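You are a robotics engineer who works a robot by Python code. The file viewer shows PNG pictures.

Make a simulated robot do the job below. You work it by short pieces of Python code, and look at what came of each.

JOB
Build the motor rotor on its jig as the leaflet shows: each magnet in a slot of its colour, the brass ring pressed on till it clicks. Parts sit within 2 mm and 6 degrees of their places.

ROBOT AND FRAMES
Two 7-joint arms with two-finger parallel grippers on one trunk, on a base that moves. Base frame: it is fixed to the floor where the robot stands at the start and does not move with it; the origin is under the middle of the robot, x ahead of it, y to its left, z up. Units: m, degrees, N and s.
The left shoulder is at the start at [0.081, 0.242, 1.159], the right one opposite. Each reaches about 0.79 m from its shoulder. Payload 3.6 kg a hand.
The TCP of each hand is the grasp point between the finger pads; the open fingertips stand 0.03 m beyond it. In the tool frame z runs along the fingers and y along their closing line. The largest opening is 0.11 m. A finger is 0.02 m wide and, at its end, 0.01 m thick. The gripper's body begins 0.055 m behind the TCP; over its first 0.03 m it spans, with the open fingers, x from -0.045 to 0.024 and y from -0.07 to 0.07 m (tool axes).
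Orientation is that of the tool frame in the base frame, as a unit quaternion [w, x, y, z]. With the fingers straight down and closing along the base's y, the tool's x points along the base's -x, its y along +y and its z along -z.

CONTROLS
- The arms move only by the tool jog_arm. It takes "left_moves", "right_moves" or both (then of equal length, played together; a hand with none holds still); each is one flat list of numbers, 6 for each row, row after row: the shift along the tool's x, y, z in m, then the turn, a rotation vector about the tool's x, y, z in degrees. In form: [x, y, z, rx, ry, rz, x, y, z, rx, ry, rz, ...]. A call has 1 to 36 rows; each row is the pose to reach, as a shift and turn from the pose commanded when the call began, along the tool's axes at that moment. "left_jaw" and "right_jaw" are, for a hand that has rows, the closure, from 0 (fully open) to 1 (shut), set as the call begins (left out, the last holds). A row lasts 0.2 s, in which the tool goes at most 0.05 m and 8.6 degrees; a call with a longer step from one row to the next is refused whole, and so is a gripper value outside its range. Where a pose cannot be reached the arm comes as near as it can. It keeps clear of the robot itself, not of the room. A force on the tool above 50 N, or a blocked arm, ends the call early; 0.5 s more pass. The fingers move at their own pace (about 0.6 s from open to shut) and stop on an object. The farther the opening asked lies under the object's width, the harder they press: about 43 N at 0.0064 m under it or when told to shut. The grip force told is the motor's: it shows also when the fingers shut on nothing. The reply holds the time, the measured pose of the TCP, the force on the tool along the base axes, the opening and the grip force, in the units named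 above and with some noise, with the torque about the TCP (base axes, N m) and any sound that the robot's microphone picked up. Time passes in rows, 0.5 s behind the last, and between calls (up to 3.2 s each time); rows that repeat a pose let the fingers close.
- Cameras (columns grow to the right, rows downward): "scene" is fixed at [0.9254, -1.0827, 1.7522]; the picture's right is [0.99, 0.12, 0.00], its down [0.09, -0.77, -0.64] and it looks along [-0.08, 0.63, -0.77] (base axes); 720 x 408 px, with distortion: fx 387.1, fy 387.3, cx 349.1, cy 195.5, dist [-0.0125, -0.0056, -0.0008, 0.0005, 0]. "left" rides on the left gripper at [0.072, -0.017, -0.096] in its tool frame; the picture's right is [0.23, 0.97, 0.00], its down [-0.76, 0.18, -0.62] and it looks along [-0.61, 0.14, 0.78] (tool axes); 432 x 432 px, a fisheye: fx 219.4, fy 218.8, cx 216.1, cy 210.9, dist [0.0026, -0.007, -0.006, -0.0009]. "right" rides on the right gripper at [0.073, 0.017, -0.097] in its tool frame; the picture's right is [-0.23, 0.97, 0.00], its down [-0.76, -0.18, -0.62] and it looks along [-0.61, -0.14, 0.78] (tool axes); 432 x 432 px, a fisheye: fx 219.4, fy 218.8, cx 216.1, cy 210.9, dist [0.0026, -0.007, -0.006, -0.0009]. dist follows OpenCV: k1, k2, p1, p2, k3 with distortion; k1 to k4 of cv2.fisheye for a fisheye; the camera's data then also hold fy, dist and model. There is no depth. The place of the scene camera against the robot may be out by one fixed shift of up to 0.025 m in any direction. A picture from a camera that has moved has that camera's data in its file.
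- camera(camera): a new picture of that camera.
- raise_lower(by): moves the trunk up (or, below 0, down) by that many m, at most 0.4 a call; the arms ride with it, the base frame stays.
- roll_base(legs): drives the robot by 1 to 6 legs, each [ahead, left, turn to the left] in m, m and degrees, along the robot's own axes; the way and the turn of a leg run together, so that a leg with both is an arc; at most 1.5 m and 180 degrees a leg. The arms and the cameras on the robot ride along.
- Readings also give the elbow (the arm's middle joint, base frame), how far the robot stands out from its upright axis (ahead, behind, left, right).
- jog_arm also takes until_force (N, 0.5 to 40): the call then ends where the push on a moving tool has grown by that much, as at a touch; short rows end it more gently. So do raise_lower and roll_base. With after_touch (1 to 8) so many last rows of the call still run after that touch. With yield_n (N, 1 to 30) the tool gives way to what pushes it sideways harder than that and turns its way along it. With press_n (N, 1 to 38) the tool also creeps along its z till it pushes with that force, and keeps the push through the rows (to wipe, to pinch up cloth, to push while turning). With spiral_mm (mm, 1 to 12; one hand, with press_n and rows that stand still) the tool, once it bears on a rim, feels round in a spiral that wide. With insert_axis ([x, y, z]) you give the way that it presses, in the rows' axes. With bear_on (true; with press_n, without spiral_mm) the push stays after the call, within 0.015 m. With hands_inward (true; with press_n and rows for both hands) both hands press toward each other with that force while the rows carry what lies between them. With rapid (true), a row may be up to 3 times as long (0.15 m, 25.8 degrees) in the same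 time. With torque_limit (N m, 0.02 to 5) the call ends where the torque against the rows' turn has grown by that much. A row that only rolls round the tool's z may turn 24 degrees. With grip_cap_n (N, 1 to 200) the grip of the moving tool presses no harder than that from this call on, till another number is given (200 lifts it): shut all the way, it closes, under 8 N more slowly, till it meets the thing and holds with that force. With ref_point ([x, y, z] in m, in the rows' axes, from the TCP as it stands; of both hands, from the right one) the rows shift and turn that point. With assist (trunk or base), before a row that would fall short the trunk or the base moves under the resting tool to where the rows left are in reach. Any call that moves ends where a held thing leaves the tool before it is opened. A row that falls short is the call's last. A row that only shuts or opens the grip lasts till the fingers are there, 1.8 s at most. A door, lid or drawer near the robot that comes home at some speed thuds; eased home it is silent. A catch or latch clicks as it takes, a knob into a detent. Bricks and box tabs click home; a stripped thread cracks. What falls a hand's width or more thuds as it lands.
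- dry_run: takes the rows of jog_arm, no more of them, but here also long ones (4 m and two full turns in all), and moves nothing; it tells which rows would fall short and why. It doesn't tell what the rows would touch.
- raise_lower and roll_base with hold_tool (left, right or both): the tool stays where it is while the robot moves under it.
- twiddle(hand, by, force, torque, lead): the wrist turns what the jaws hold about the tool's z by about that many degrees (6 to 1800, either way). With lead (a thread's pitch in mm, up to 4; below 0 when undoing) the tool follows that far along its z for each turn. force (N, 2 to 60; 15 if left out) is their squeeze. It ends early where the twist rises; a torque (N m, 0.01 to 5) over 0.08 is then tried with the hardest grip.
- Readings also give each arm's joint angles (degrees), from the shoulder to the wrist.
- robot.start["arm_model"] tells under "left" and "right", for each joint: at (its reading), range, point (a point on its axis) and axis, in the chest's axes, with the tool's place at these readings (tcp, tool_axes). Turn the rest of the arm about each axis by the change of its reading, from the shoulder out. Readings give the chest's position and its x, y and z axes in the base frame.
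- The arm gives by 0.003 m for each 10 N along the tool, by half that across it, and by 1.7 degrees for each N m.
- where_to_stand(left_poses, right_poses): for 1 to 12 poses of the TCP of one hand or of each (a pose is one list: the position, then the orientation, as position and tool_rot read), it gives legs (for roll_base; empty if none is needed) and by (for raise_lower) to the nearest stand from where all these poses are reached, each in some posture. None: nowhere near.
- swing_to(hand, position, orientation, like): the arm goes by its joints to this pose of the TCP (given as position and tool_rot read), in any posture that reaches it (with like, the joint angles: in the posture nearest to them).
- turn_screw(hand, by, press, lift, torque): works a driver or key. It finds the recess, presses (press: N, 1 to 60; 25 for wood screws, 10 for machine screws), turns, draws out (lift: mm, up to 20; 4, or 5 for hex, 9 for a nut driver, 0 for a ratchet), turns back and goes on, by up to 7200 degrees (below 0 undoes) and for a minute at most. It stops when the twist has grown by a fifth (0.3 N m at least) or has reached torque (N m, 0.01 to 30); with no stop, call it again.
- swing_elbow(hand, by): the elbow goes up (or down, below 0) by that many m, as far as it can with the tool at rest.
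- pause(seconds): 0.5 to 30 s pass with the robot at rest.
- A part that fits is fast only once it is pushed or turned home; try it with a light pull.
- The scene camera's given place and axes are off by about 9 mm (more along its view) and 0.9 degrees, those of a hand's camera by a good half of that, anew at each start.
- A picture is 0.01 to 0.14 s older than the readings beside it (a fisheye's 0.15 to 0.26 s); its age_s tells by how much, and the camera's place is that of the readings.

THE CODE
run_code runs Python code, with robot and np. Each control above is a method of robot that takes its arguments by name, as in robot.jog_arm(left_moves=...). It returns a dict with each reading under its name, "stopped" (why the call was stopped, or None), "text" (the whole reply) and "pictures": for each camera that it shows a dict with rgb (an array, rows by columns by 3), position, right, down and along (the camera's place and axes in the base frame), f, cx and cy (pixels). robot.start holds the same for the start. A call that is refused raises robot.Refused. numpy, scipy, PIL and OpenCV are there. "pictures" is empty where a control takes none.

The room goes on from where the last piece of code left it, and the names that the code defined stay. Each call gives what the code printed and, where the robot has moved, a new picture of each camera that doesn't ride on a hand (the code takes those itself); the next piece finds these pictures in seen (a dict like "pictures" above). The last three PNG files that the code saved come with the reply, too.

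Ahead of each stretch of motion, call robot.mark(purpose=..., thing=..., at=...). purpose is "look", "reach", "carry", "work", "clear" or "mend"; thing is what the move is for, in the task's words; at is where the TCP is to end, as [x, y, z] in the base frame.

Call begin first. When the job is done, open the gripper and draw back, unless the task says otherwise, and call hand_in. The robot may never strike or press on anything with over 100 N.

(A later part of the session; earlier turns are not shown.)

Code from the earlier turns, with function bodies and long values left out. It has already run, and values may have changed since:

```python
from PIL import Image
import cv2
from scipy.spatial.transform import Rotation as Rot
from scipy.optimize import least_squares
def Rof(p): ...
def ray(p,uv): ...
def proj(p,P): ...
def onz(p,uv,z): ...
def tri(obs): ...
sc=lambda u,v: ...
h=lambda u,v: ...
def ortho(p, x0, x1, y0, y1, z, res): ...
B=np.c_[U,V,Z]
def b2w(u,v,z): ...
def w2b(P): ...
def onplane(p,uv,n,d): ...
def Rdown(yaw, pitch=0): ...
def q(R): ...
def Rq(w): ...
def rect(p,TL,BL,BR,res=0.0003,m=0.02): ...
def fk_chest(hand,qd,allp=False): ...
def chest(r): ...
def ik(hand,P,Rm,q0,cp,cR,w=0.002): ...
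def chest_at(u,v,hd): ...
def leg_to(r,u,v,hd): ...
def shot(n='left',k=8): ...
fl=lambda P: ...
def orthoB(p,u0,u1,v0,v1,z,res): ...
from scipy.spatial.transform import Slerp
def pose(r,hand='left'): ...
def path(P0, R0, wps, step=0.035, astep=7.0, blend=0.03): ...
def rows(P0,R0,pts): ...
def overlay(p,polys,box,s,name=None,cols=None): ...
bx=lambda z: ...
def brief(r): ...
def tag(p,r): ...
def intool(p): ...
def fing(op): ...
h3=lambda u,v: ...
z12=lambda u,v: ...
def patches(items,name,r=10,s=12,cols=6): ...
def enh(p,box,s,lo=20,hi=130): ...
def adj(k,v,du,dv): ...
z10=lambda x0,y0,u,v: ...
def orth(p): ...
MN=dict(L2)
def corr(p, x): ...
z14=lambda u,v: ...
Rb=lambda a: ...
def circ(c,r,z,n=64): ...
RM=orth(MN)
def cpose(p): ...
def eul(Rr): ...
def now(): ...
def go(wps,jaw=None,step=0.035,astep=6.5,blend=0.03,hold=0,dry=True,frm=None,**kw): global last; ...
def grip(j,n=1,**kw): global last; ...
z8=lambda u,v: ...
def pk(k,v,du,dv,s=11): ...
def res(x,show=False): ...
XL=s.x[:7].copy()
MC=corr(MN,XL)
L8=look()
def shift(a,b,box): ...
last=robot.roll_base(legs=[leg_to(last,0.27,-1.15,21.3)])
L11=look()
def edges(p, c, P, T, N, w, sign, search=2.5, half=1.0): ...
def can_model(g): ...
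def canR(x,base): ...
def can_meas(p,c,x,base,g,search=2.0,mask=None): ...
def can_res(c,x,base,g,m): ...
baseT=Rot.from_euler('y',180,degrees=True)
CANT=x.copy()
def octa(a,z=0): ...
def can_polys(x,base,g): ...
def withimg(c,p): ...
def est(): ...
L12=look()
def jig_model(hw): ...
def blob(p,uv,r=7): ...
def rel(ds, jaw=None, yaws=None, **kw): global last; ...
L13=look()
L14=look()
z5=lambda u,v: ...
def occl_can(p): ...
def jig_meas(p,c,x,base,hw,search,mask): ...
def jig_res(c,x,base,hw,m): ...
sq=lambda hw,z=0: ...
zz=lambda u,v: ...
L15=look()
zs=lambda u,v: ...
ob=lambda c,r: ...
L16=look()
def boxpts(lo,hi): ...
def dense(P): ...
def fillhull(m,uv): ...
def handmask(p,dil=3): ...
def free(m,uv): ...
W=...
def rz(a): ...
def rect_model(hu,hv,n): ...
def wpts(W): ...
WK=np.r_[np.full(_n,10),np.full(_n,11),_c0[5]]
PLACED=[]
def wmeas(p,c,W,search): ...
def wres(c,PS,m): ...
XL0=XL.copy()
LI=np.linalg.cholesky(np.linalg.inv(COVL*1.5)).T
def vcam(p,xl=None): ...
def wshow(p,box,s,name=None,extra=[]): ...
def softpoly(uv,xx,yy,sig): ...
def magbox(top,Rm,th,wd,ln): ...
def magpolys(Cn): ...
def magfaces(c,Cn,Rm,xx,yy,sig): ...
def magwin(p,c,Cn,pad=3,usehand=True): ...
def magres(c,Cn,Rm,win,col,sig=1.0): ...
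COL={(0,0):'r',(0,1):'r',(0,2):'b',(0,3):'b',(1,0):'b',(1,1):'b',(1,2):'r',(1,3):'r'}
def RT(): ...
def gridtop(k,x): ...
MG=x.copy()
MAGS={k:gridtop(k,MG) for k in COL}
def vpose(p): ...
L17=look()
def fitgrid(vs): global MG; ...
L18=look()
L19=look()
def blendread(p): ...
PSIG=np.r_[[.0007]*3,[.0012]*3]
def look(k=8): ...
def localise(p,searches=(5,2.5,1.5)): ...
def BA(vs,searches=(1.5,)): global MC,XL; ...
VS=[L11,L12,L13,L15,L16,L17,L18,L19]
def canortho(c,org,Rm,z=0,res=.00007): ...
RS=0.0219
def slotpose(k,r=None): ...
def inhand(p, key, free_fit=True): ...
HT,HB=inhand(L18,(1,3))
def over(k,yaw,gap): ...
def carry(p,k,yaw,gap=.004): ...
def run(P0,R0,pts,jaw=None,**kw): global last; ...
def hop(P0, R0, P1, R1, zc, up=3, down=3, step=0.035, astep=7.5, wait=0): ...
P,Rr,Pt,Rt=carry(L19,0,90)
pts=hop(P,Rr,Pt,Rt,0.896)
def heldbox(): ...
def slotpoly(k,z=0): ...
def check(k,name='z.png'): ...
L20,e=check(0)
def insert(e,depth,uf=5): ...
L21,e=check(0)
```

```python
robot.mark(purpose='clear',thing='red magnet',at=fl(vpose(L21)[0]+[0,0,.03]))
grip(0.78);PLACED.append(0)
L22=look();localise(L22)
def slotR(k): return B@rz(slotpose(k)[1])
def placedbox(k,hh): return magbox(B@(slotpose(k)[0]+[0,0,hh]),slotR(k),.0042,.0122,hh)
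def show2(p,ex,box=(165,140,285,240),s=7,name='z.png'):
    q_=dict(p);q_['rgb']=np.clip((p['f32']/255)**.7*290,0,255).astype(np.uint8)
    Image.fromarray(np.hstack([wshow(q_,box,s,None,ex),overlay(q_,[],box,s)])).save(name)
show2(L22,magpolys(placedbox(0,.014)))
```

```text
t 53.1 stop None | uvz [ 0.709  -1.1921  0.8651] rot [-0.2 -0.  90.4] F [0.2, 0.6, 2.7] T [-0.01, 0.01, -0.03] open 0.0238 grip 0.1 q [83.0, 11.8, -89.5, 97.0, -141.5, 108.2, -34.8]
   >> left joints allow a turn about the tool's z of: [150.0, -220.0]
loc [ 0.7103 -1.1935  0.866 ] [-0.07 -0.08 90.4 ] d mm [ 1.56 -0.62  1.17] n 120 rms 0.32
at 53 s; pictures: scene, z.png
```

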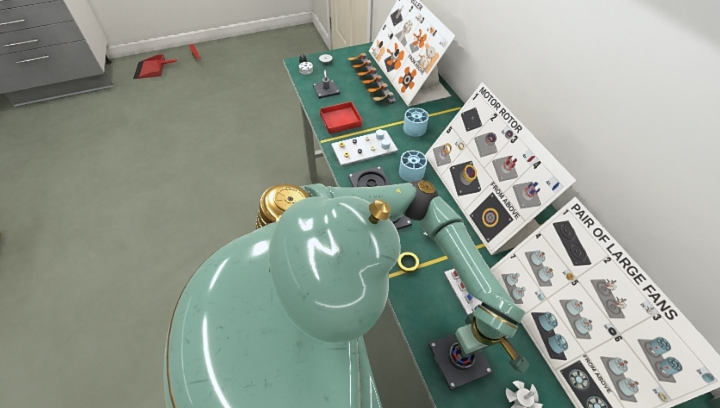

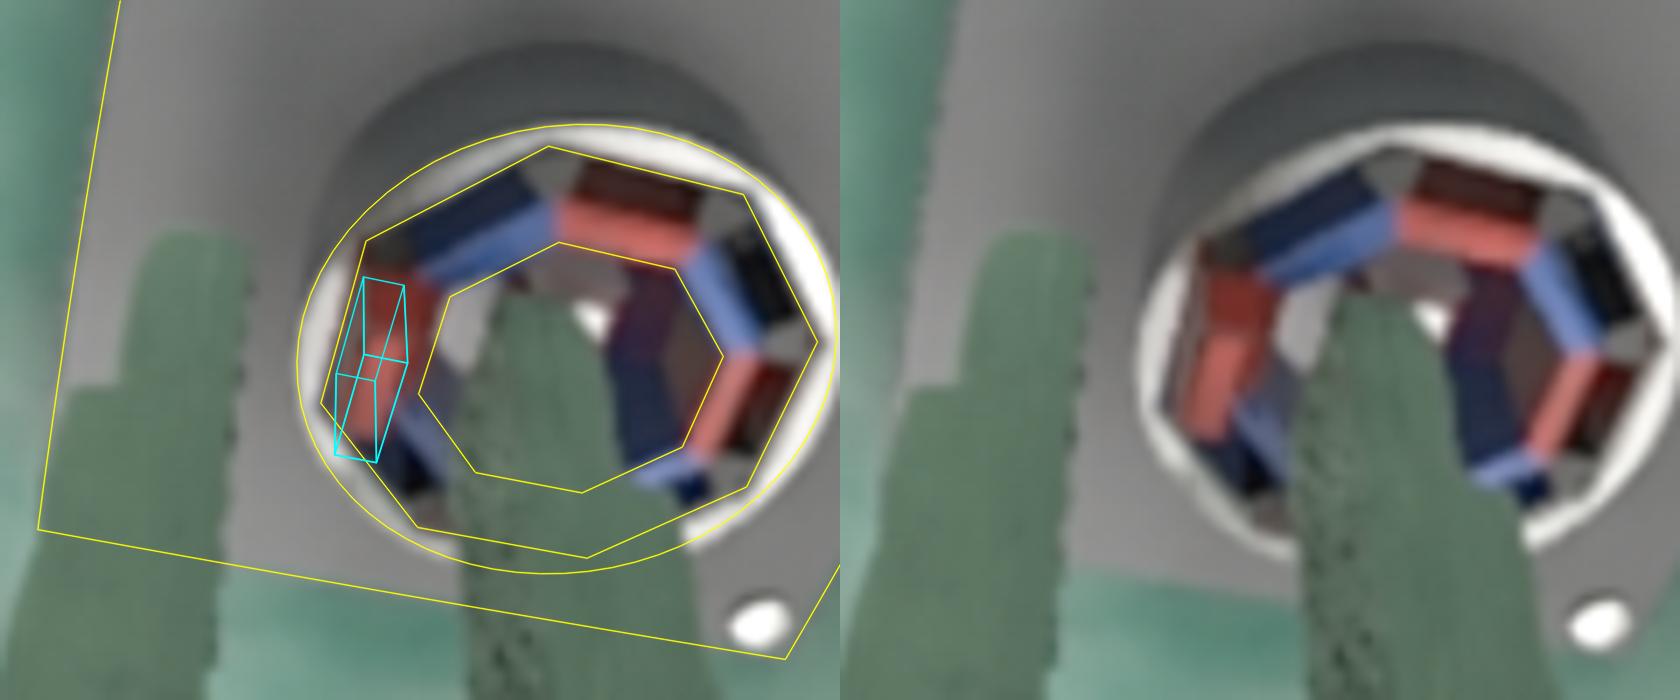

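```python
def fitplaced(p,ks=None,h0=.0107):
    c=vcam(p);out={}
    for k in ks or p['placed']:
        s_,a=slotpose(k);Rm=slotR(k);top=B@(s_+[0,0,h0]);pts=[]
        # far edges of the top face and creases give the height
        for e,t,hh,ll in((Rm[:,0],Rm[:,1],.0021,.003),(-Rm[:,0],Rm[:,1],.0021,.003),(Rm[:,1],Rm[:,0],.0061,0),(-Rm[:,1],Rm[:,0],.0061,0)):
            for u_ in({-ll,0,ll}): pts.append((top+e*hh+t*u_,t,e))
        P,T,N=[np.array([x[i] for x in pts]) for i in range(3)]
        m=edges(p,c,P,T,N,[1,-.3,-.3] if k%2==0 else [-.3,-.2,1],-1,2.5,.7);ok=free(handmask(p,2),proj(c,P))*(m[2]>3)
        if ok.sum()<5: continue
        s2=least_squares(lambda d:np.r_[((proj(c,P+Rm@d)-m[0])*m[1]).sum(1)*ok/.5,d[:2]/.0004],[0,0,0],x_scale=.001,loss='soft_l1')
        out[k]=round((h0+s2.x[2])*1000,1)
    print('tops above rim mm',out);return out
def fetch(p,key,ov=.008,jaw=None,wait=0):
    P,Rr=vpose(p);Rt=Rb(90+np.degrees(W['ty']));Pt=MAGS[key]+[0,0,.03-ov]
    robot.mark(purpose='reach',thing=('red' if COL[key]=='r' else 'blue')+' magnet',at=fl(Pt))
    run(P,Rr,hop(P,Rr,Pt,Rt,0.893,up=2,down=4,wait=wait),jaw=jaw)
    g=look();g['ps']=1.5;localise(g);print('err mm',w2b(vpose(g)[0]-Pt)*1000);t,b=inhand(g,key);fitplaced(g)
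    q_=dict(g);q_['rgb']=np.clip((g['f32']/255)**.8*270,0,255).astype(np.uint8)
    cc=proj(vcam(g),b2w(W['cu'],W['cv'],W['cz']))[0].round().astype(int);cc=np.minimum(cc,392)
    Image.fromarray(np.hstack([wshow(q_,(180,150,260,230),9,None,magpolys(magbox(MAGS[key],RT(),*MG[5:8]))),wshow(q_,(cc[0]-40,cc[1]-40,cc[0]+40,cc[1]+40),9,None,[magpolys(placedbox(k,.0107))[0] for k in PLACED])])).save('g.png')
    return g,t,b
fitplaced(L22)
P,Rr=vpose(L22)
for a,b in hop(P,Rr,MAGS[(1,2)]+[0,0,.022],Rb(90),0.893,up=2,down=4): print(w2b(a))
G,HT,HB=fetch(L22,(1,2))
```

```text
tops above rim mm {0: np.float64(10.4)}
[ 0.7103 -1.1935  0.873 ]
[ 0.7103 -1.1935  0.886 ]
[ 0.7186 -1.1845  0.893 ]
[ 0.7394 -1.1619  0.893 ]
[ 0.7664 -1.1325  0.893 ]
[ 0.7935 -1.1031  0.893 ]
[ 0.8143 -1.0804  0.889 ]
[ 0.8226 -1.0714  0.8796]
[ 0.8226 -1.0714  0.8683]
[ 0.8226 -1.0714  0.8589]
[ 0.8226 -1.0714  0.8549]
[ 0.8226 -1.0714  0.8549]
t 55.8 stop None | uvz [ 0.8188 -1.0687  0.8528] rot [-0.2 -0.  90.4] F [0.1, 0.0, 0.1] T [0.0, 0.02, -0.03] open 0.0238 grip 0.0 q [84.1, 26.4, -88.2, 85.3, -134.9, 100.7, -57.1]
   >> left joints allow a turn about the tool's z of: [120.0, -240.0]
loc [ 0.8197 -1.0709  0.8539] [-0.18 -0.45 90.25] d mm [ 0.77 -1.14  1.16] n 85 rms 0.19
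err mm [-2.8477  0.4991 -1.0721]
magnet off grid mm [-0.1329  0.1366  0.    ] top in tool [ 0.4936 -2.58   20.9423] bottom [ 0.6509 -2.4045 48.5295]
tops above rim mm {}
at 56 s; pictures: scene, g.png
```

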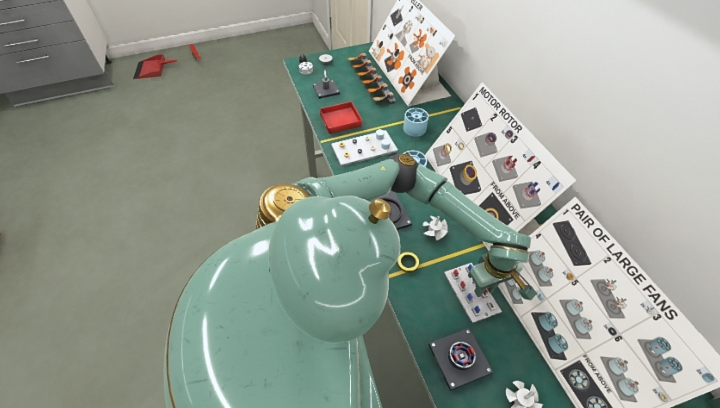

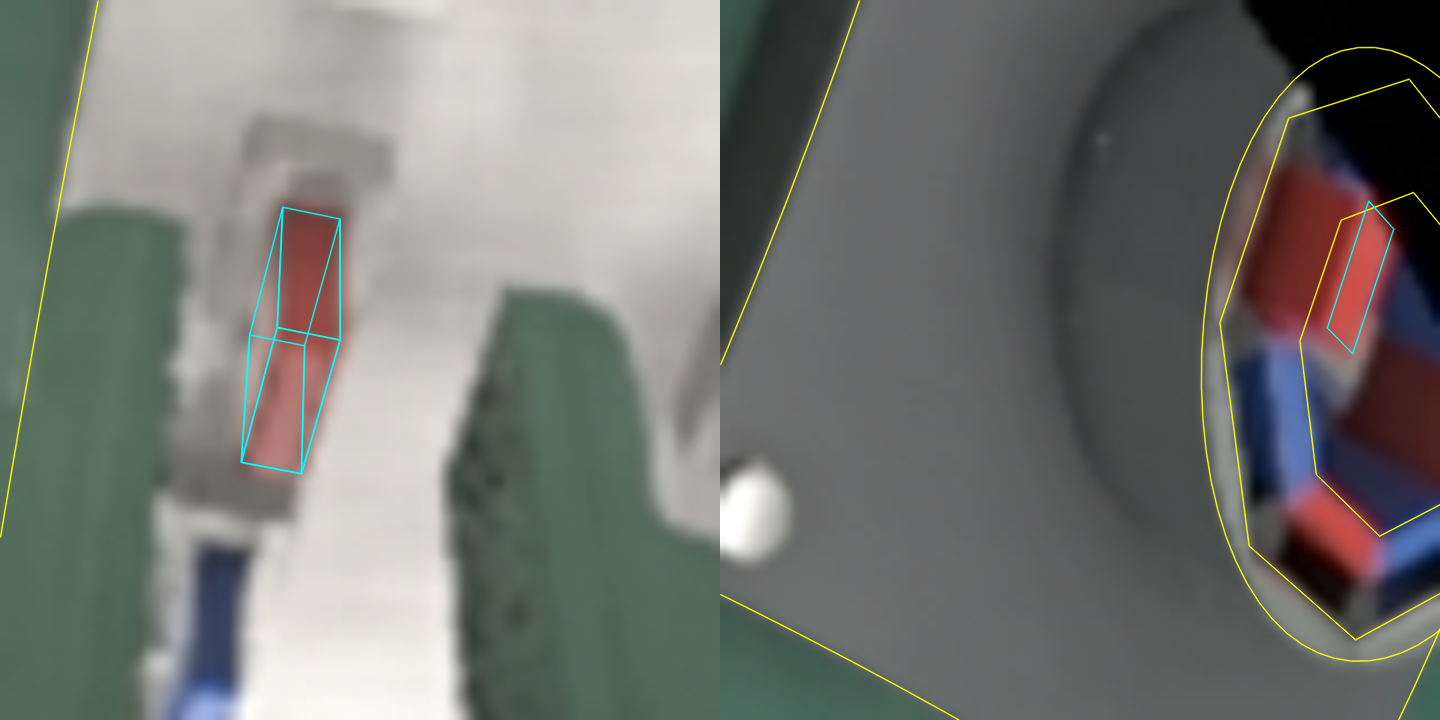

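```python
def take(g,t,key,ov=.008):
    global HT,HB
    P,Rr=vpose(g);d=w2b(Rr.apply(t-[0,0,.03-ov]))
    if abs(t[1])>.0009 or abs(t[0])>.002 or abs(d[2])>.0015: rel([d])
    grip(1.0)
    p=look();p['ps']=1.5;localise(p);P2,R2=vpose(p);top=P+Rr.apply(t)
    HT=R2.inv().apply(top-P2);HB=R2.inv().apply(top-[0,0,top[2]-W['tz']]-P2);print('held: top',HT*1000,'bottom',HB*1000);HB[1]=0
    assert .003<last['left_opening']<.005
    return p
def bring(p,key,k,yaw,gap=.003,zc=.903):
    P,Rr,Pt,Rt=carry(p,k,yaw,gap);run(P,Rr,hop(P,Rr,Pt,Rt,zc,up=3,down=4));del MAGS[key]
    return check(k)
G2=take(G,HT,(1,2));VS+=[L20,L21,G2]
A,e=bring(G2,(1,2),4,90)
```

```text
t 56.3 stop None | uvz [ 0.8223 -1.0705  0.8543] rot [-0.1  0.1 90.4] F [0.5, 0.2, -0.1] T [0.01, 0.01, -0.03] open 0.0238 grip 0.1 q [84.4, 26.1, -88.2, 84.7, -134.7, 100.8, -57.5]
   >> left joints allow a turn about the tool's z of: [120.0, -240.0]
t 56.9 stop None | uvz [ 0.8224 -1.0703  0.8545] rot [-0.1  0.1 90.4] F [0.3, -0.7, 0.6] T [0.0, 0.01, -0.03] open 0.0038 grip 43.0 q [84.4, 26.1, -88.2, 84.7, -134.6, 100.8, -57.5]
   >> left joints allow a turn about the tool's z of: [120.0, -240.0]
loc [ 0.8224 -1.0712  0.8539] [-0.22 -0.22 90.29] d mm [ 0.55 -0.35 -0.14] n 89 rms 0.16
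held: top [ 0.0352  0.0604 20.9493] bottom [ 0.0827  0.201  48.5371]
t 59.8 stop None | uvz [ 0.666  -1.1934  0.8868] rot [ 0.2  0.4 90.5] F [-0.3, -0.4, -0.6] T [-0.01, 0.0, -0.01] open 0.0038 grip 42.9 q [84.3, 12.1, -89.3, 106.1, -141.3, 111.5, -28.0]
   >> left joints allow a turn about the tool's z of: [160.0, -210.0]
loc [ 0.668  -1.1947  0.8877] [ 0.35  0.38 90.45] d mm [ 2.35 -0.86  0.7 ] n 140 rms 0.22
slot - magnet bottom (uvz mm) [-2.5571  1.2238 -6.1015] in tool [-1.2637  2.4965  6.1185]
at 60 s; pictures: scene, z.png
```

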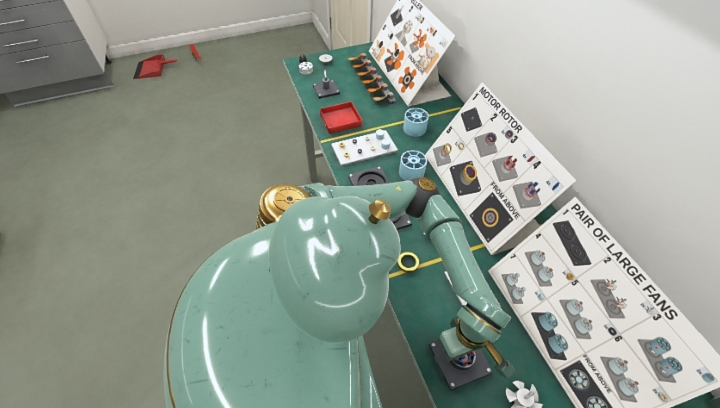

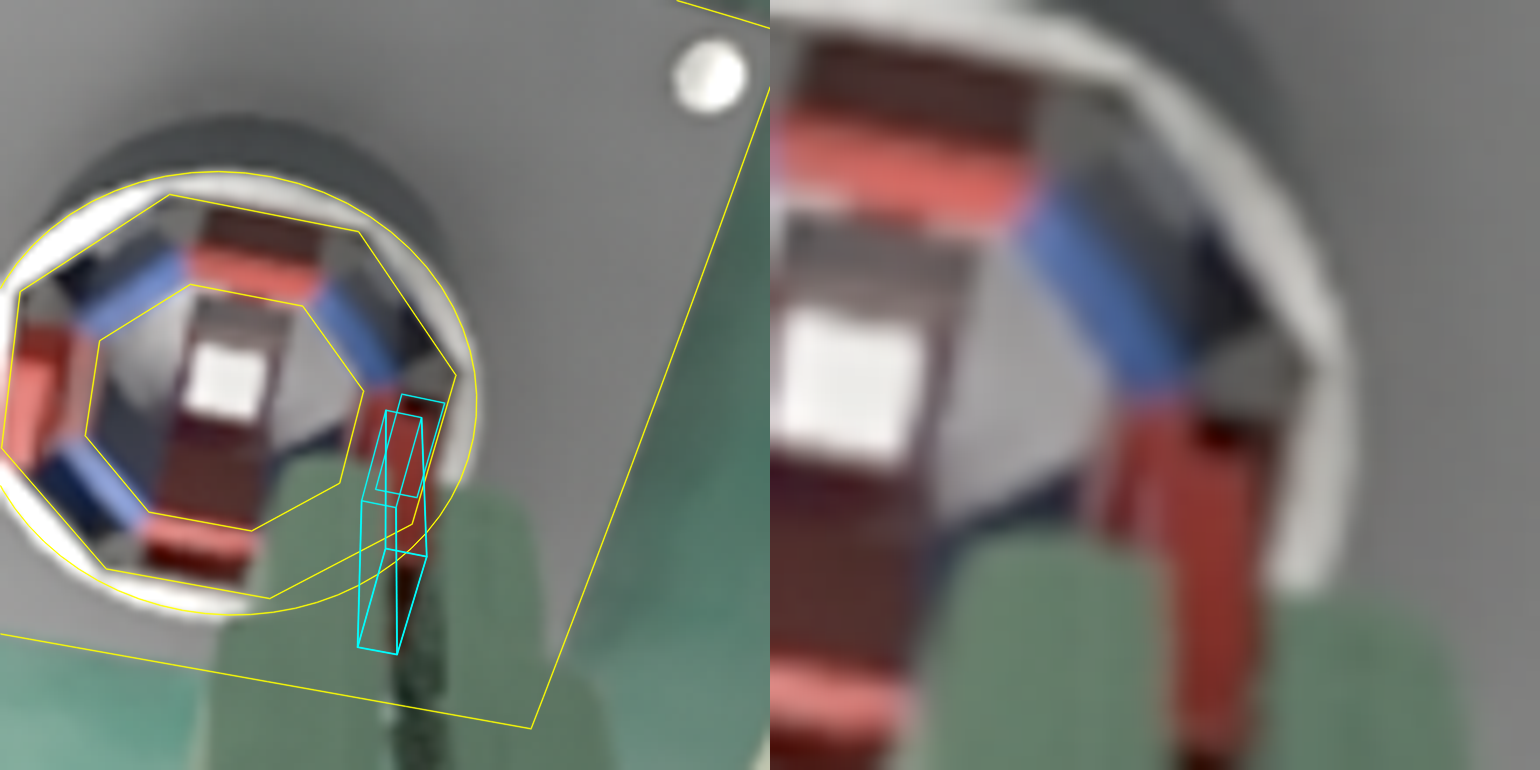

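```python
def canfit(p):
    c=vcam(p);m=wmeas(p,c,W,1.5);m=(m[0],m[1],m[2]*(WK<10),m[3],m[4]*0)
    def f(d):
        Wn=dict(W);Wn['cu']+=d[0];Wn['cv']+=d[1];Wn['cy']+=d[2];return np.r_[wres(c,wpts(Wn),m),d/[.001,.001,.03]]
    d=least_squares(f,np.zeros(3),x_scale=.001,loss='soft_l1').x;print('can shift mm',(d[:2]*1000).round(2),'deg',np.degrees(d[2]).round(2));return d
A['ps']=3;VS.append(A);BA(VS,(1.5,))
fitgrid([L11,L15,L16,L17,L18])
for p in(L13,L15,L16,L19,L20,L21,A): canfit(p)
def check(k,name='z.png',p=None):
    if p is None: p=look();p['held']=heldbox();p['ps']=2
    localise(p);P,Rr=vpose(p);d=canfit(p);W0=dict(W);W['cu']+=d[0];W['cv']+=d[1];W['cy']+=d[2];p['cs']=d
    e=slotpose(k)[0]-w2b(P+Rr.apply(HB));print('slot - magnet bottom (uvz mm)',e*1000,'in tool',Rr.inv().apply(B@e)*1000,'yaw err',round((np.degrees(W['cy'])-eul(Rr)[2]+22.5)%45-22.5,2))
    q_=dict(p);q_['rgb']=np.clip((p['f32']/255)**.7*290,0,255).astype(np.uint8)
    a=wshow(q_,(160,110,270,220),7,None,[slotpoly(k)]+magpolys(P+Rr.apply(heldbox())));W.update(W0)
    b=overlay(q_,[],(187,137,242,192),14);Image.fromarray(np.hstack([a,b])).save(name);return p,e
_,e=check(4,p=A)
rel([(e[0]*.7,e[1]*.7,(e[2]+.0025)*.5),(e[0],e[1],e[2]+.0025)])
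A2,e=check(4)
```

```text
cost 204.1558316670019 1588 XL [-0.0002 -0.0071 -0.0105 -0.0161  0.0075 -0.0016 -0.0001] [0.0003 0.0008 0.0011 0.0012 0.0016 0.0018 0.0013] [ 0.0837 -0.0202 -0.1   ]
{'ju': 686.36, 'jv': -1193.27, 'jz': 811.25, 'jy': 5.91, 'jh': 54.46, 'so': 46.85, 'sz': 1.85, 'cu': 686.57, 'cv': -1193.6, 'cz': 833.16, 'cy': 8.21, 'a1': 15.02, 'a3': 24.9, 'R': 28.92, 'dz': 0.53, 'tu': 800.01, 'tv': -1052.63, 'tz': 805.17, 'ty': 6.04, 'hu': 42.41, 'hv': 75.27}
[[ 0.5 -0.6  0.2  0.3  0.9 -0.7]
 [-0.  -1.1 -0.5 -1.7 -0.6 -2.1]
 [ 0.3 -0.5  0.8 -0.5  0.1 -0.1]
 [ 0.4 -3.   1.2 -4.  -1.5 -0.6]
 [ 2.2 -0.5 -1.5 -4.7 -3.9  1.7]
 [-0.6  0.7 -2.2  1.5  2.5  1.4]
 [ 0.   0.1 -0.4  0.2  0.4 -0.3]
 [ 0.3  0.1 -0.4  0.2  0.5  0.6]
 [-0.8  1.  -0.7  0.1  1.6  2.1]
 [-0.8  0.1 -0.7  0.7 -1.8 -0.4]
 [ 0.  -0.5  0.1 -0.6 -2.3 -1. ]
 [-1.5 -0.7 -1.1 -0.6 -1.4  0.1]]
[   0.25   -1.03  832.73   43.86   35.75    4.71   12.67   17.82 1227.13] 14 1.113715051492856
can shift mm [0. 0.] deg 0.0
can shift mm [-0.    0.01] deg -0.08
can shift mm [0.15 0.07] deg -0.09
can shift mm [-0.02 -0.02] deg -0.1
can shift mm [0.02 0.  ] deg 0.15
can shift mm [ 0.08 -0.08] deg 0.01
can shift mm [-0.11  0.07] deg -0.02
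loc [ 0.6676 -1.1946  0.8875] [ 0.32  0.29 90.41] d mm [ 1.91 -0.76  0.47] n 140 rms 0.19
can shift mm [-0.11  0.07] deg -0.02
slot - magnet bottom (uvz mm) [-2.6921  1.0424 -5.8065] in tool [-1.0734  2.6421  5.8238] yaw err 0.04
t 60.7 stop None | uvz [ 0.6621 -1.1928  0.884 ] rot [ 0.2  0.4 90.5] F [-0.4, 0.5, -0.1] T [0.0, -0.01, 0.0] open 0.0038 grip 42.7 q [83.9, 12.3, -89.6, 106.7, -141.7, 111.3, -27.4]
   >> left joints allow a turn about the tool's z of: [160.0, -210.0]
loc [ 0.6649 -1.1936  0.8841] [ 0.26  0.31 90.43] d mm [ 2.13 -0.24  0.69] n 139 rms 0.18
can shift mm [-0.14  0.04] deg 0.08
slot - magnet bottom (uvz mm) [-0.0468  0.0766 -2.3632] in tool [-0.0836  0.0311  2.3633] yaw err 0.12
at 61 s; pictures: scene, z.png
```

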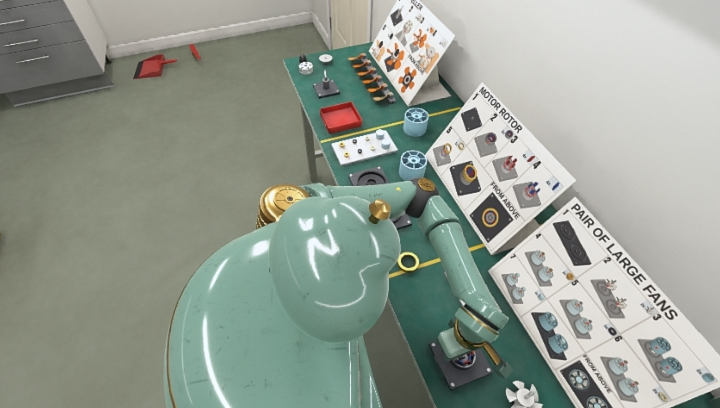

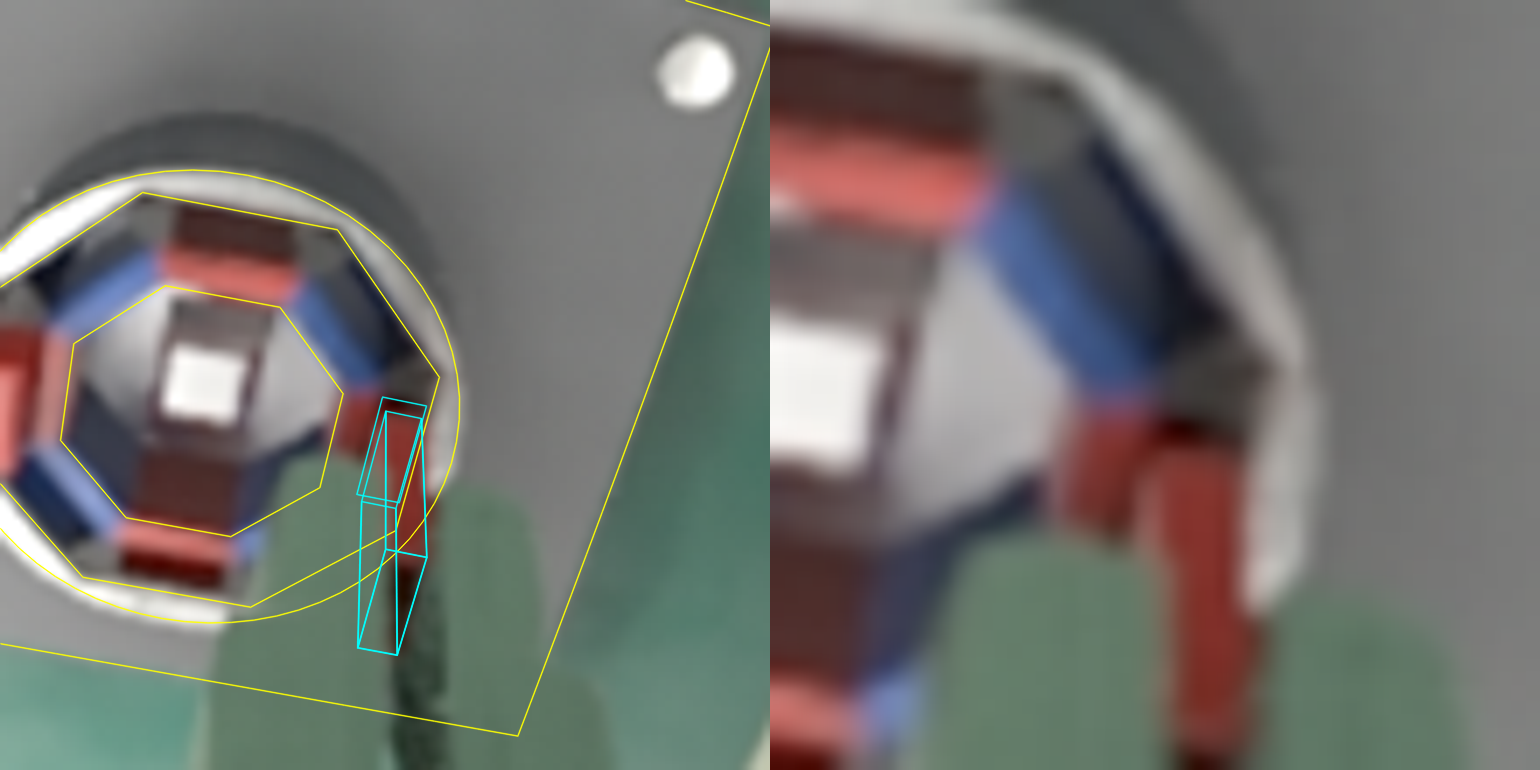

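```python
YB=0.0004
e[0]+=YB;HB[1]=YB
insert(e,.0135)
I,e=check(4)
```

```text
t 62.1 stop None | uvz [ 0.6633 -1.1918  0.8661] rot [ 0.2  0.4 90.5] F [0.8, -0.4, -0.7] T [-0.01, 0.0, -0.03] open 0.0038 grip 42.3 q [82.2, 12.2, -90.8, 105.7, -142.7, 109.5, -27.1]
   >> left joints allow a turn about the tool's z of: [160.0, -210.0]
loc [ 0.6645 -1.1933  0.8682] [ 0.3   0.32 90.43] d mm [ 1.54 -0.75  2.15] n 130 rms 0.18
can shift mm [-0.13  0.1 ] deg -0.42
slot - magnet bottom (uvz mm) [ 0.7767  0.0104 13.4591] in tool [  0.0322  -0.6812 -13.4642] yaw err -0.38
at 62 s; pictures: scene, z.png
```

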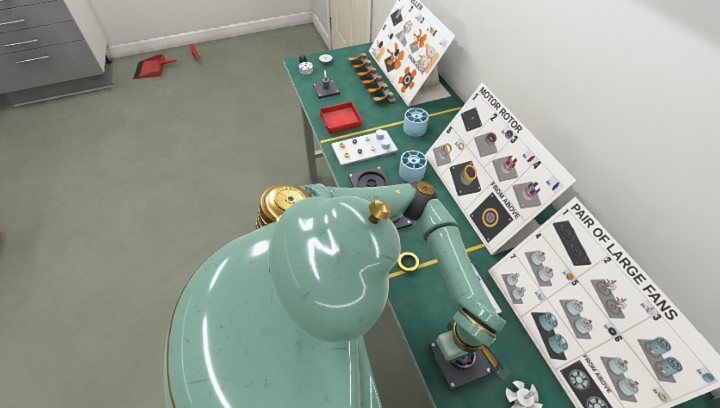

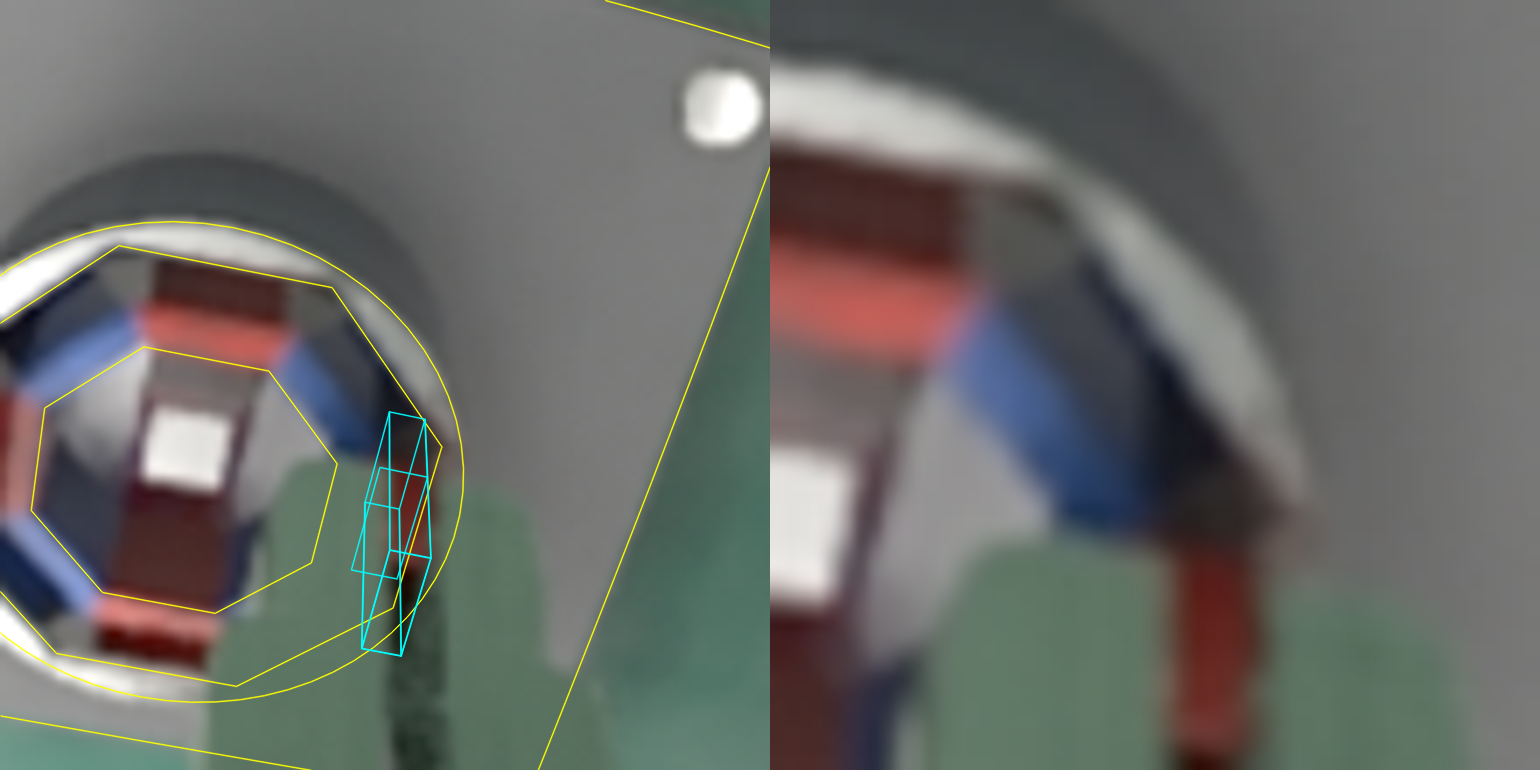

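```python
RS=.0222;VS+=[A2,I]
def fetch(p,key,ff,ov=.008,wait=1):
    P,Rr=vpose(p);Rt=Rb(90+np.degrees(W['ty']));Pt=MAGS[key]+[0,0,.03-ov]
    robot.mark(purpose='reach',thing=('red' if COL[key]=='r' else 'blue')+' magnet',at=fl(Pt))
    run(P,Rr,hop(P,Rr,Pt+B@ff*.001,Rt,max(0.895,P[2]+.022),up=2,down=4,wait=wait),jaw=.8)
    g=look();g['ps']=2;localise(g);print('err mm',w2b(vpose(g)[0]-Pt)*1000);t,b=inhand(g,key)
    q_=dict(g);q_['rgb']=np.clip((g['f32']/255)**.8*270,0,255).astype(np.uint8)
    Image.fromarray(np.hstack([wshow(q_,(180,150,260,230),9,None,magpolys(magbox(MAGS[key],RT(),*MG[5:8]))),wshow(q_,(252,0,432,180),4,None,[magpolys(placedbox(k,.0105))[0] for k in PLACED])])).save('g.png')
    return g,t,b
def take(g,t,key,ov=.008):
    global HT,HB
    P,Rr=vpose(g);d=w2b(Rr.apply(t-[0,0,.03-ov]))
    if abs(t[1])>.0009 or abs(t[0])>.002 or abs(d[2])>.0016: rel([d])
    grip(1.0)
    p=look();p['ps']=2;localise(p);P2,R2=vpose(p);top=P+Rr.apply(t)
    HT=R2.inv().apply(top-P2);HB=R2.inv().apply(top-[0,0,top[2]-W['tz']]-P2);print('held: top',HT*1000,'bottom',HB*1000);HB[1]=YB
    assert .003<last['left_opening']<.005
    return p
PLACED.append(4)
G,HT,HB=fetch(I,(0,1),np.array([2.3,-.8,1.5]))
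```

```text
t 65.4 stop None | uvz [ 0.7787 -1.0358  0.8546] rot [-0.2 -0.  90.9] F [0.6, 0.5, 0.2] T [0.02, -0.03, 0.03] open 0.0219 grip 0.1 q [84.0, 35.5, -89.7, 99.3, -135.2, 100.3, -51.3]
   >> left joints allow a turn about the tool's z of: [130.0, -240.0]
loc [ 0.779  -1.0369  0.8552] [-0.14 -0.34 90.83] d mm [-0.04 -0.63  0.3 ] n 66 rms 0.11
err mm [ 0.7783 -0.9624  0.5119]
magnet off grid mm [-0.108   0.3352  0.    ] top in tool [-1.217   0.9768 22.5127] bottom [-1.1028  1.1109 50.0721]
at 65 s; pictures: scene, g.png
```

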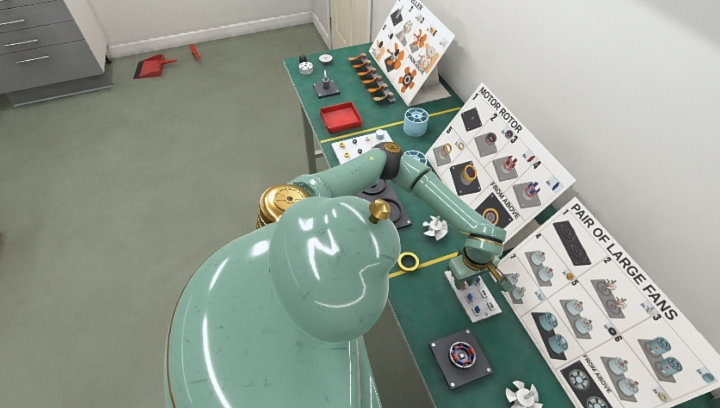

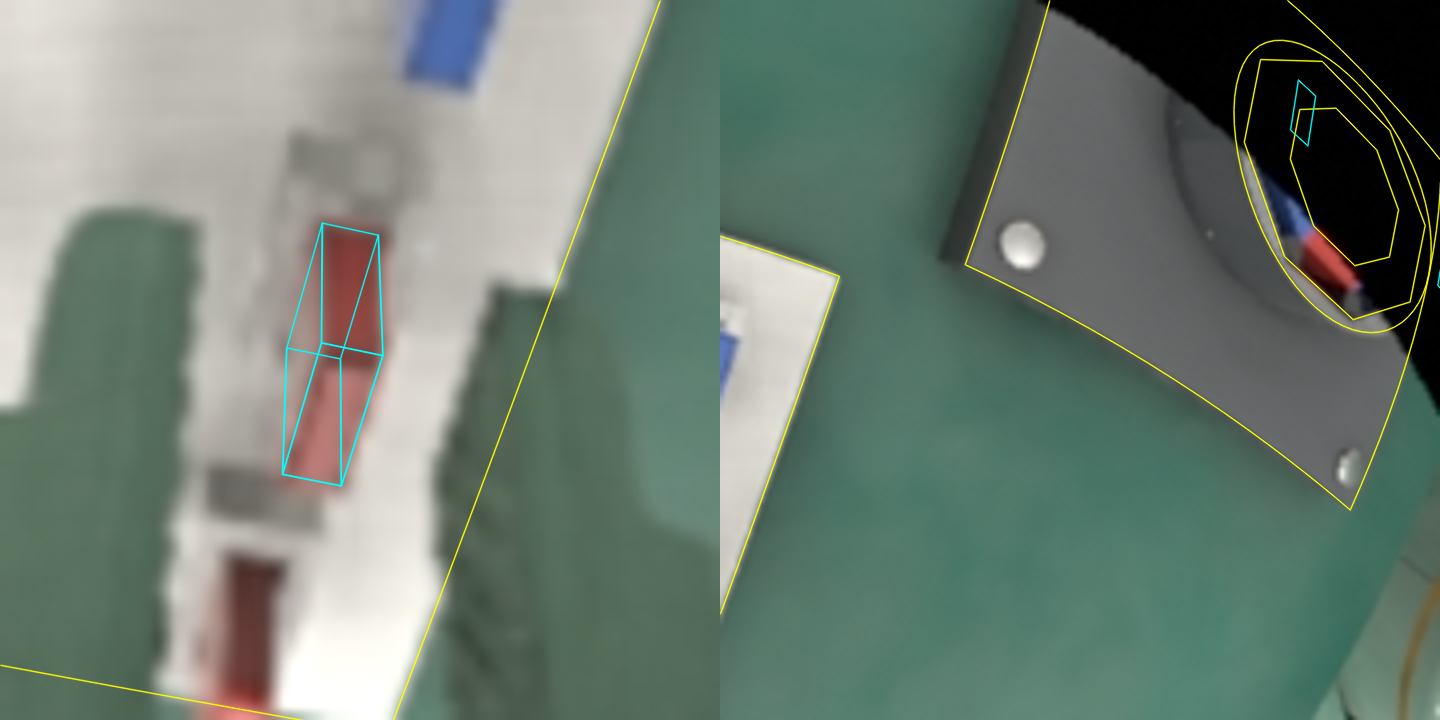

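```python
def take(g,t,key,ov=.008):
    global HT,HB
    P,Rr=vpose(g);d=w2b(Rr.apply(t-[0,YB,.03-ov]))
    if abs(t[1]-YB)>.0009 or abs(t[0])>.002 or abs(d[2])>.0016: rel([d])
    grip(1.0)
    p=look();p['ps']=2;localise(p);P2,R2=vpose(p);top=P+Rr.apply(t)
    HT=R2.inv().apply(top-P2);HB=R2.inv().apply(top-[0,0,top[2]-W['tz']]-P2);print('held: top',HT*1000,'bottom',HB*1000);HB[1]=YB
    assert .003<last['left_opening']<.005
    return p
def bring(p,key,k,yaw,ff,gap=.003,zc=.905):
    P,Rr,Pt,Rt=carry(p,k,yaw,gap);run(P,Rr,hop(P,Rr,Pt+B@np.array(ff)*.001,Rt,zc,up=3,down=4));del MAGS[key]
    return check(k)
YB=.0003
G2=take(G,HT,(0,1));VS.append(G2)
A,e=bring(G2,(0,1),2,0,(-1,.5,-.5));fitplaced(A)
```

```text
t 66.0 stop None | uvz [ 0.7786 -1.0356  0.8545] rot [-0.   0.2 90.2] F [0.1, 0.2, -0.7] T [0.01, -0.01, 0.01] open 0.0035 grip 42.6 q [84.1, 35.5, -89.8, 99.3, -135.1, 100.3, -51.8]
   >> left joints allow a turn about the tool's z of: [130.0, -240.0]
loc [ 0.7786 -1.0368  0.8549] [-0.01 -0.27 90.35] d mm [-0.09 -1.01  0.56] n 66 rms 0.15
held: top [-1.0864  0.5443 22.1796] bottom [-0.9718  0.6063 49.7392]
t 70.5 stop None | uvz [ 0.6859 -1.1697  0.8866] rot [-0.1 -0.   1. ] F [0.0, -0.3, -0.3] T [-0.02, -0.02, -0.01] open 0.0035 grip 43.0 q [94.8, 15.6, -99.9, 106.5, -127.2, 96.4, -112.0]
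   >> left joints allow a turn about the tool's z of: [70.0, -310.0]
loc [ 0.6848 -1.1702  0.8864] [-0.22  0.08  1.05] d mm [-0.48 -0.13  0.53] n 111 rms 0.21
can shift mm [-0.26  0.01] deg -0.03
slot - magnet bottom (uvz mm) [ 0.5649 -1.3392 -3.5444] in tool [-0.5509 -1.3393  3.5466] yaw err -0.6
tops above rim mm {0: np.float64(8.8), 4: np.float64(10.8)}
at 71 s; pictures: scene, z.png
```

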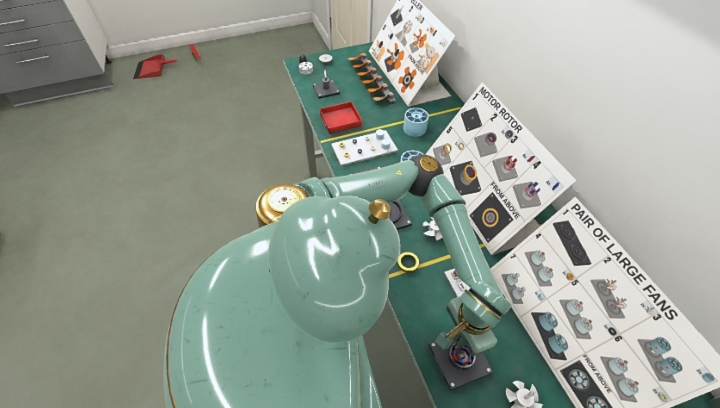

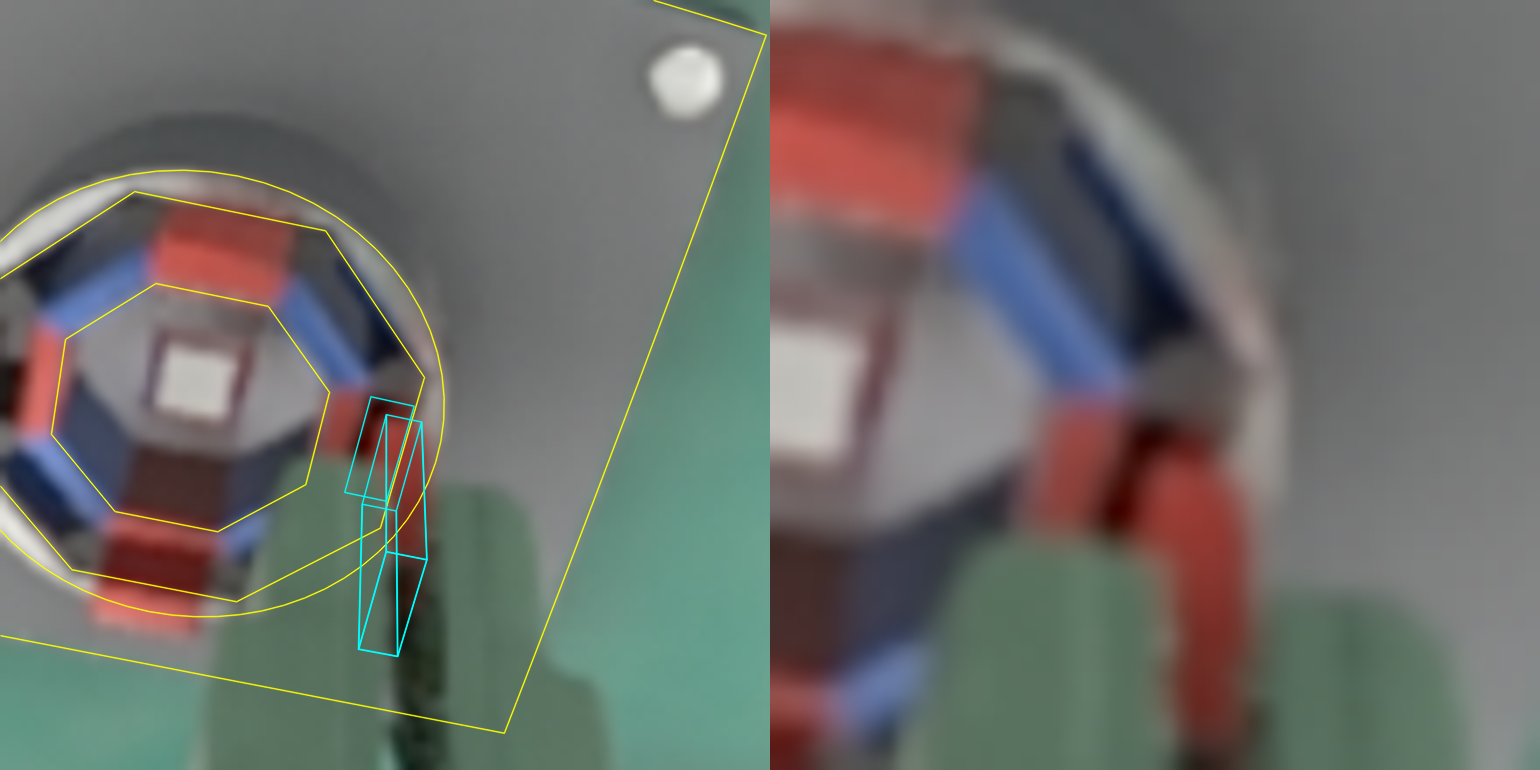

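```python
def tshift(a,b,box):
    f=lambda p:(lambda g:cv2.GaussianBlur(g,(0,0),.7)-cv2.GaussianBlur(g,(0,0),3))(np.log(p['f32'].mean(-1)+10).astype(np.float32))[box[1]:box[3],box[0]:box[2]]
    try:
        cc,Wp=cv2.findTransformECC(f(a),f(b),np.eye(2,3,dtype=np.float32),cv2.MOTION_TRANSLATION,(3,100,1e-6),None,1);return Wp[:,2].round(2),round(cc,2)
    except Exception as ex: return None
for p in(L19,L20,L21,I,G2,A):
    print([tshift(A2,p,b) for b in((144,266,168,290),(284,281,308,305),(182,248,218,264),(222,256,258,270))])
Image.fromarray(np.hstack([enh(p,(180,155,262,275),7,10,150) for p in(A2,G2,A)])).save('z.png')
```

```text
[(array([ 0.02, -0.06], dtype=float32), 0.99), (array([ 0.09, -0.09], dtype=float32), 0.99), (array([0.25, 0.1 ], dtype=float32), 0.88), (array([0.04, 0.17], dtype=float32), 0.82)]
[(array([-0.  ,  0.01], dtype=float32), 1.0), (array([ 0.01, -0.06], dtype=float32), 1.0), (array([ 0.08, -0.02], dtype=float32), 0.96), (array([0.19, 0.13], dtype=float32), 0.89)]
[(array([0.02, 0.01], dtype=float32), 1.0), (array([-0.03, -0.04], dtype=float32), 1.0), (array([0.06, 0.  ], dtype=float32), 0.96), (array([-0.03, -0.24], dtype=float32), 0.93)]
[(array([-0.01, -0.02], dtype=float32), 1.0), (array([-0.04, -0.  ], dtype=float32), 1.0), (array([ 0.12, -0.02], dtype=float32), 0.98), (array([-0.1 , -0.16], dtype=float32), 0.95)]
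[(array([0.01, 0.01], dtype=float32), 0.97), (array([ 0.12, -0.15], dtype=float32), 0.98), (array([ 0.18, -0.06], dtype=float32), 0.84), (array([0.21, 0.08], dtype=float32), 0.79)]
[(array([-0.05,  0.1 ], dtype=float32), 0.96), (array([-0.03, -0.02], dtype=float32), 0.96), (array([ 0.19, -0.08], dtype=float32), 0.8), (array([0.3 , 0.38], dtype=float32), 0.83)]
at 71 s; pictures: z.png
```

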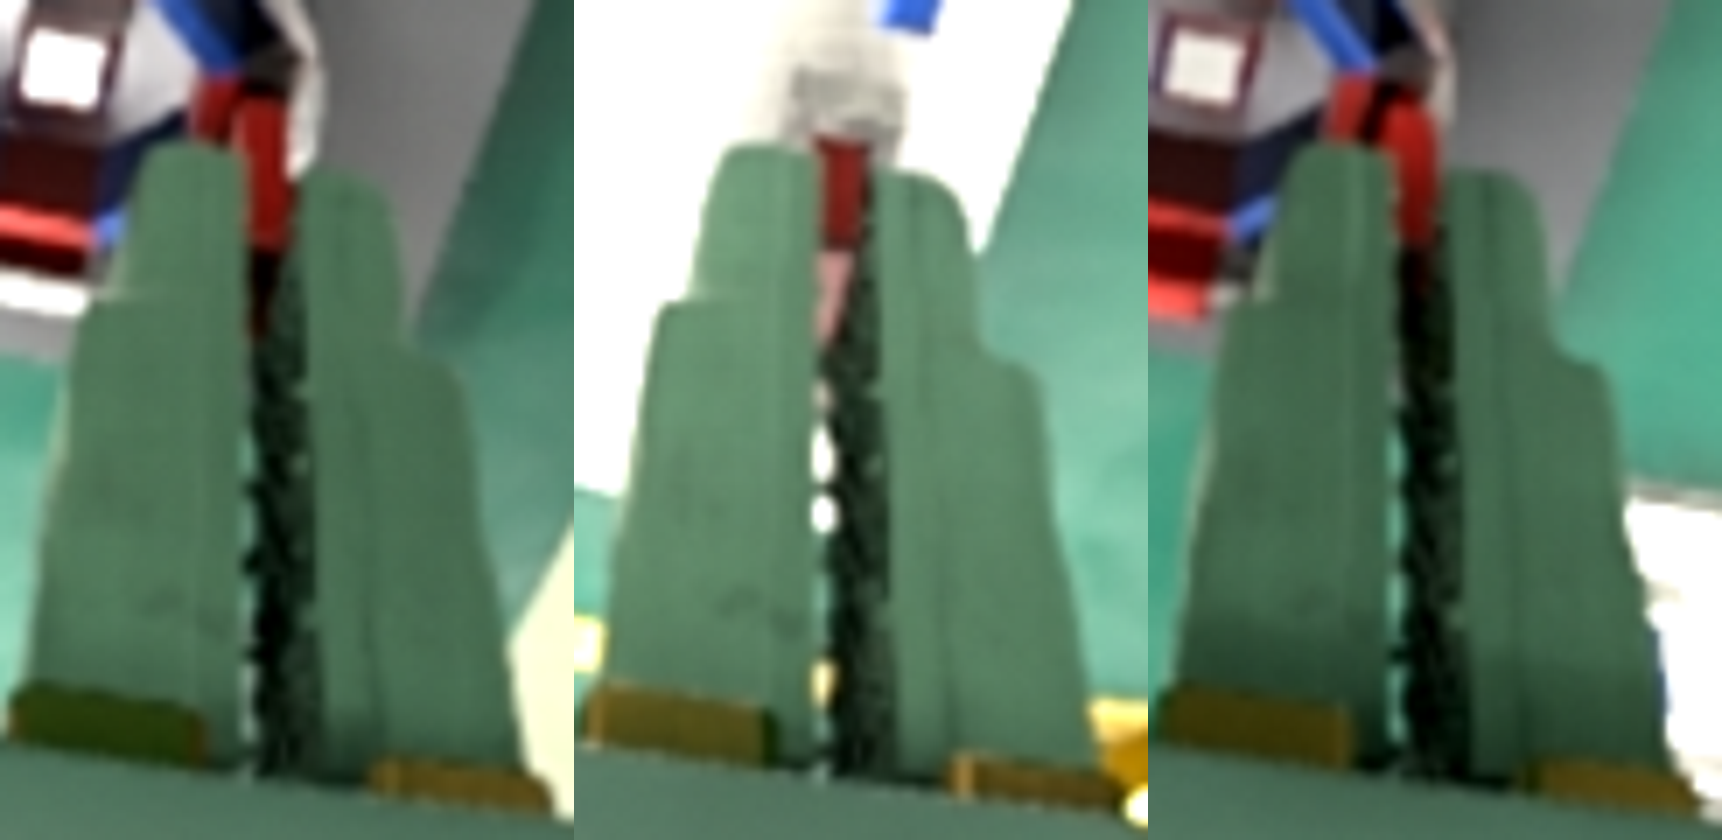

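```python
def insert(e,depth,uf=5,dyaw=0.):
    gap=-e[2];z0=max(gap-.0025,.0005);tot=gap+depth
    zs=[z0,z0+.002]+list(np.linspace(z0+.002,tot,int(np.ceil((tot-z0-.002)/.0045))+1)[1:])
    return rel([(e[0],e[1],-z) for z in zs],yaws=[dyaw]*len(zs),until_force=uf)
insert(e,.014,dyaw=-.6)
I,e=check(2)
```

```text
t 72.0 stop stopped in row 5 (left hand): the force on the tool changed by as much as was asked; the commanded pose now lies on the row's line, as far along as the tool got | uvz [ 0.6859 -1.1714  0.8807] rot [-0.3 -0.1  0.1] F [-0.2, 0.3, 0.6] T [0.04, -0.01, -0.01] open 0.0035 grip 42.6 q [94.4, 15.2, -100.5, 105.8, -127.3, 95.7, -112.6]
   >> left joints allow a turn about the tool's z of: [70.0, -310.0]
   >> stopped in row 5 (left hand): the force on the tool changed by as much as was asked; the commanded pose now lies on the row's line, as far along as the tool got
loc [ 0.6855 -1.1717  0.8807] [-0.26 -0.17  0.22] d mm [-0.32  0.31  0.21] n 108 rms 0.19
can shift mm [ 0.02 -0.11] deg -1.26
slot - magnet bottom (uvz mm) [0.4352 0.121  2.2034] in tool [-0.4371  0.1076 -2.2037] yaw err -1.01
at 72 s; pictures: scene, z.png
```

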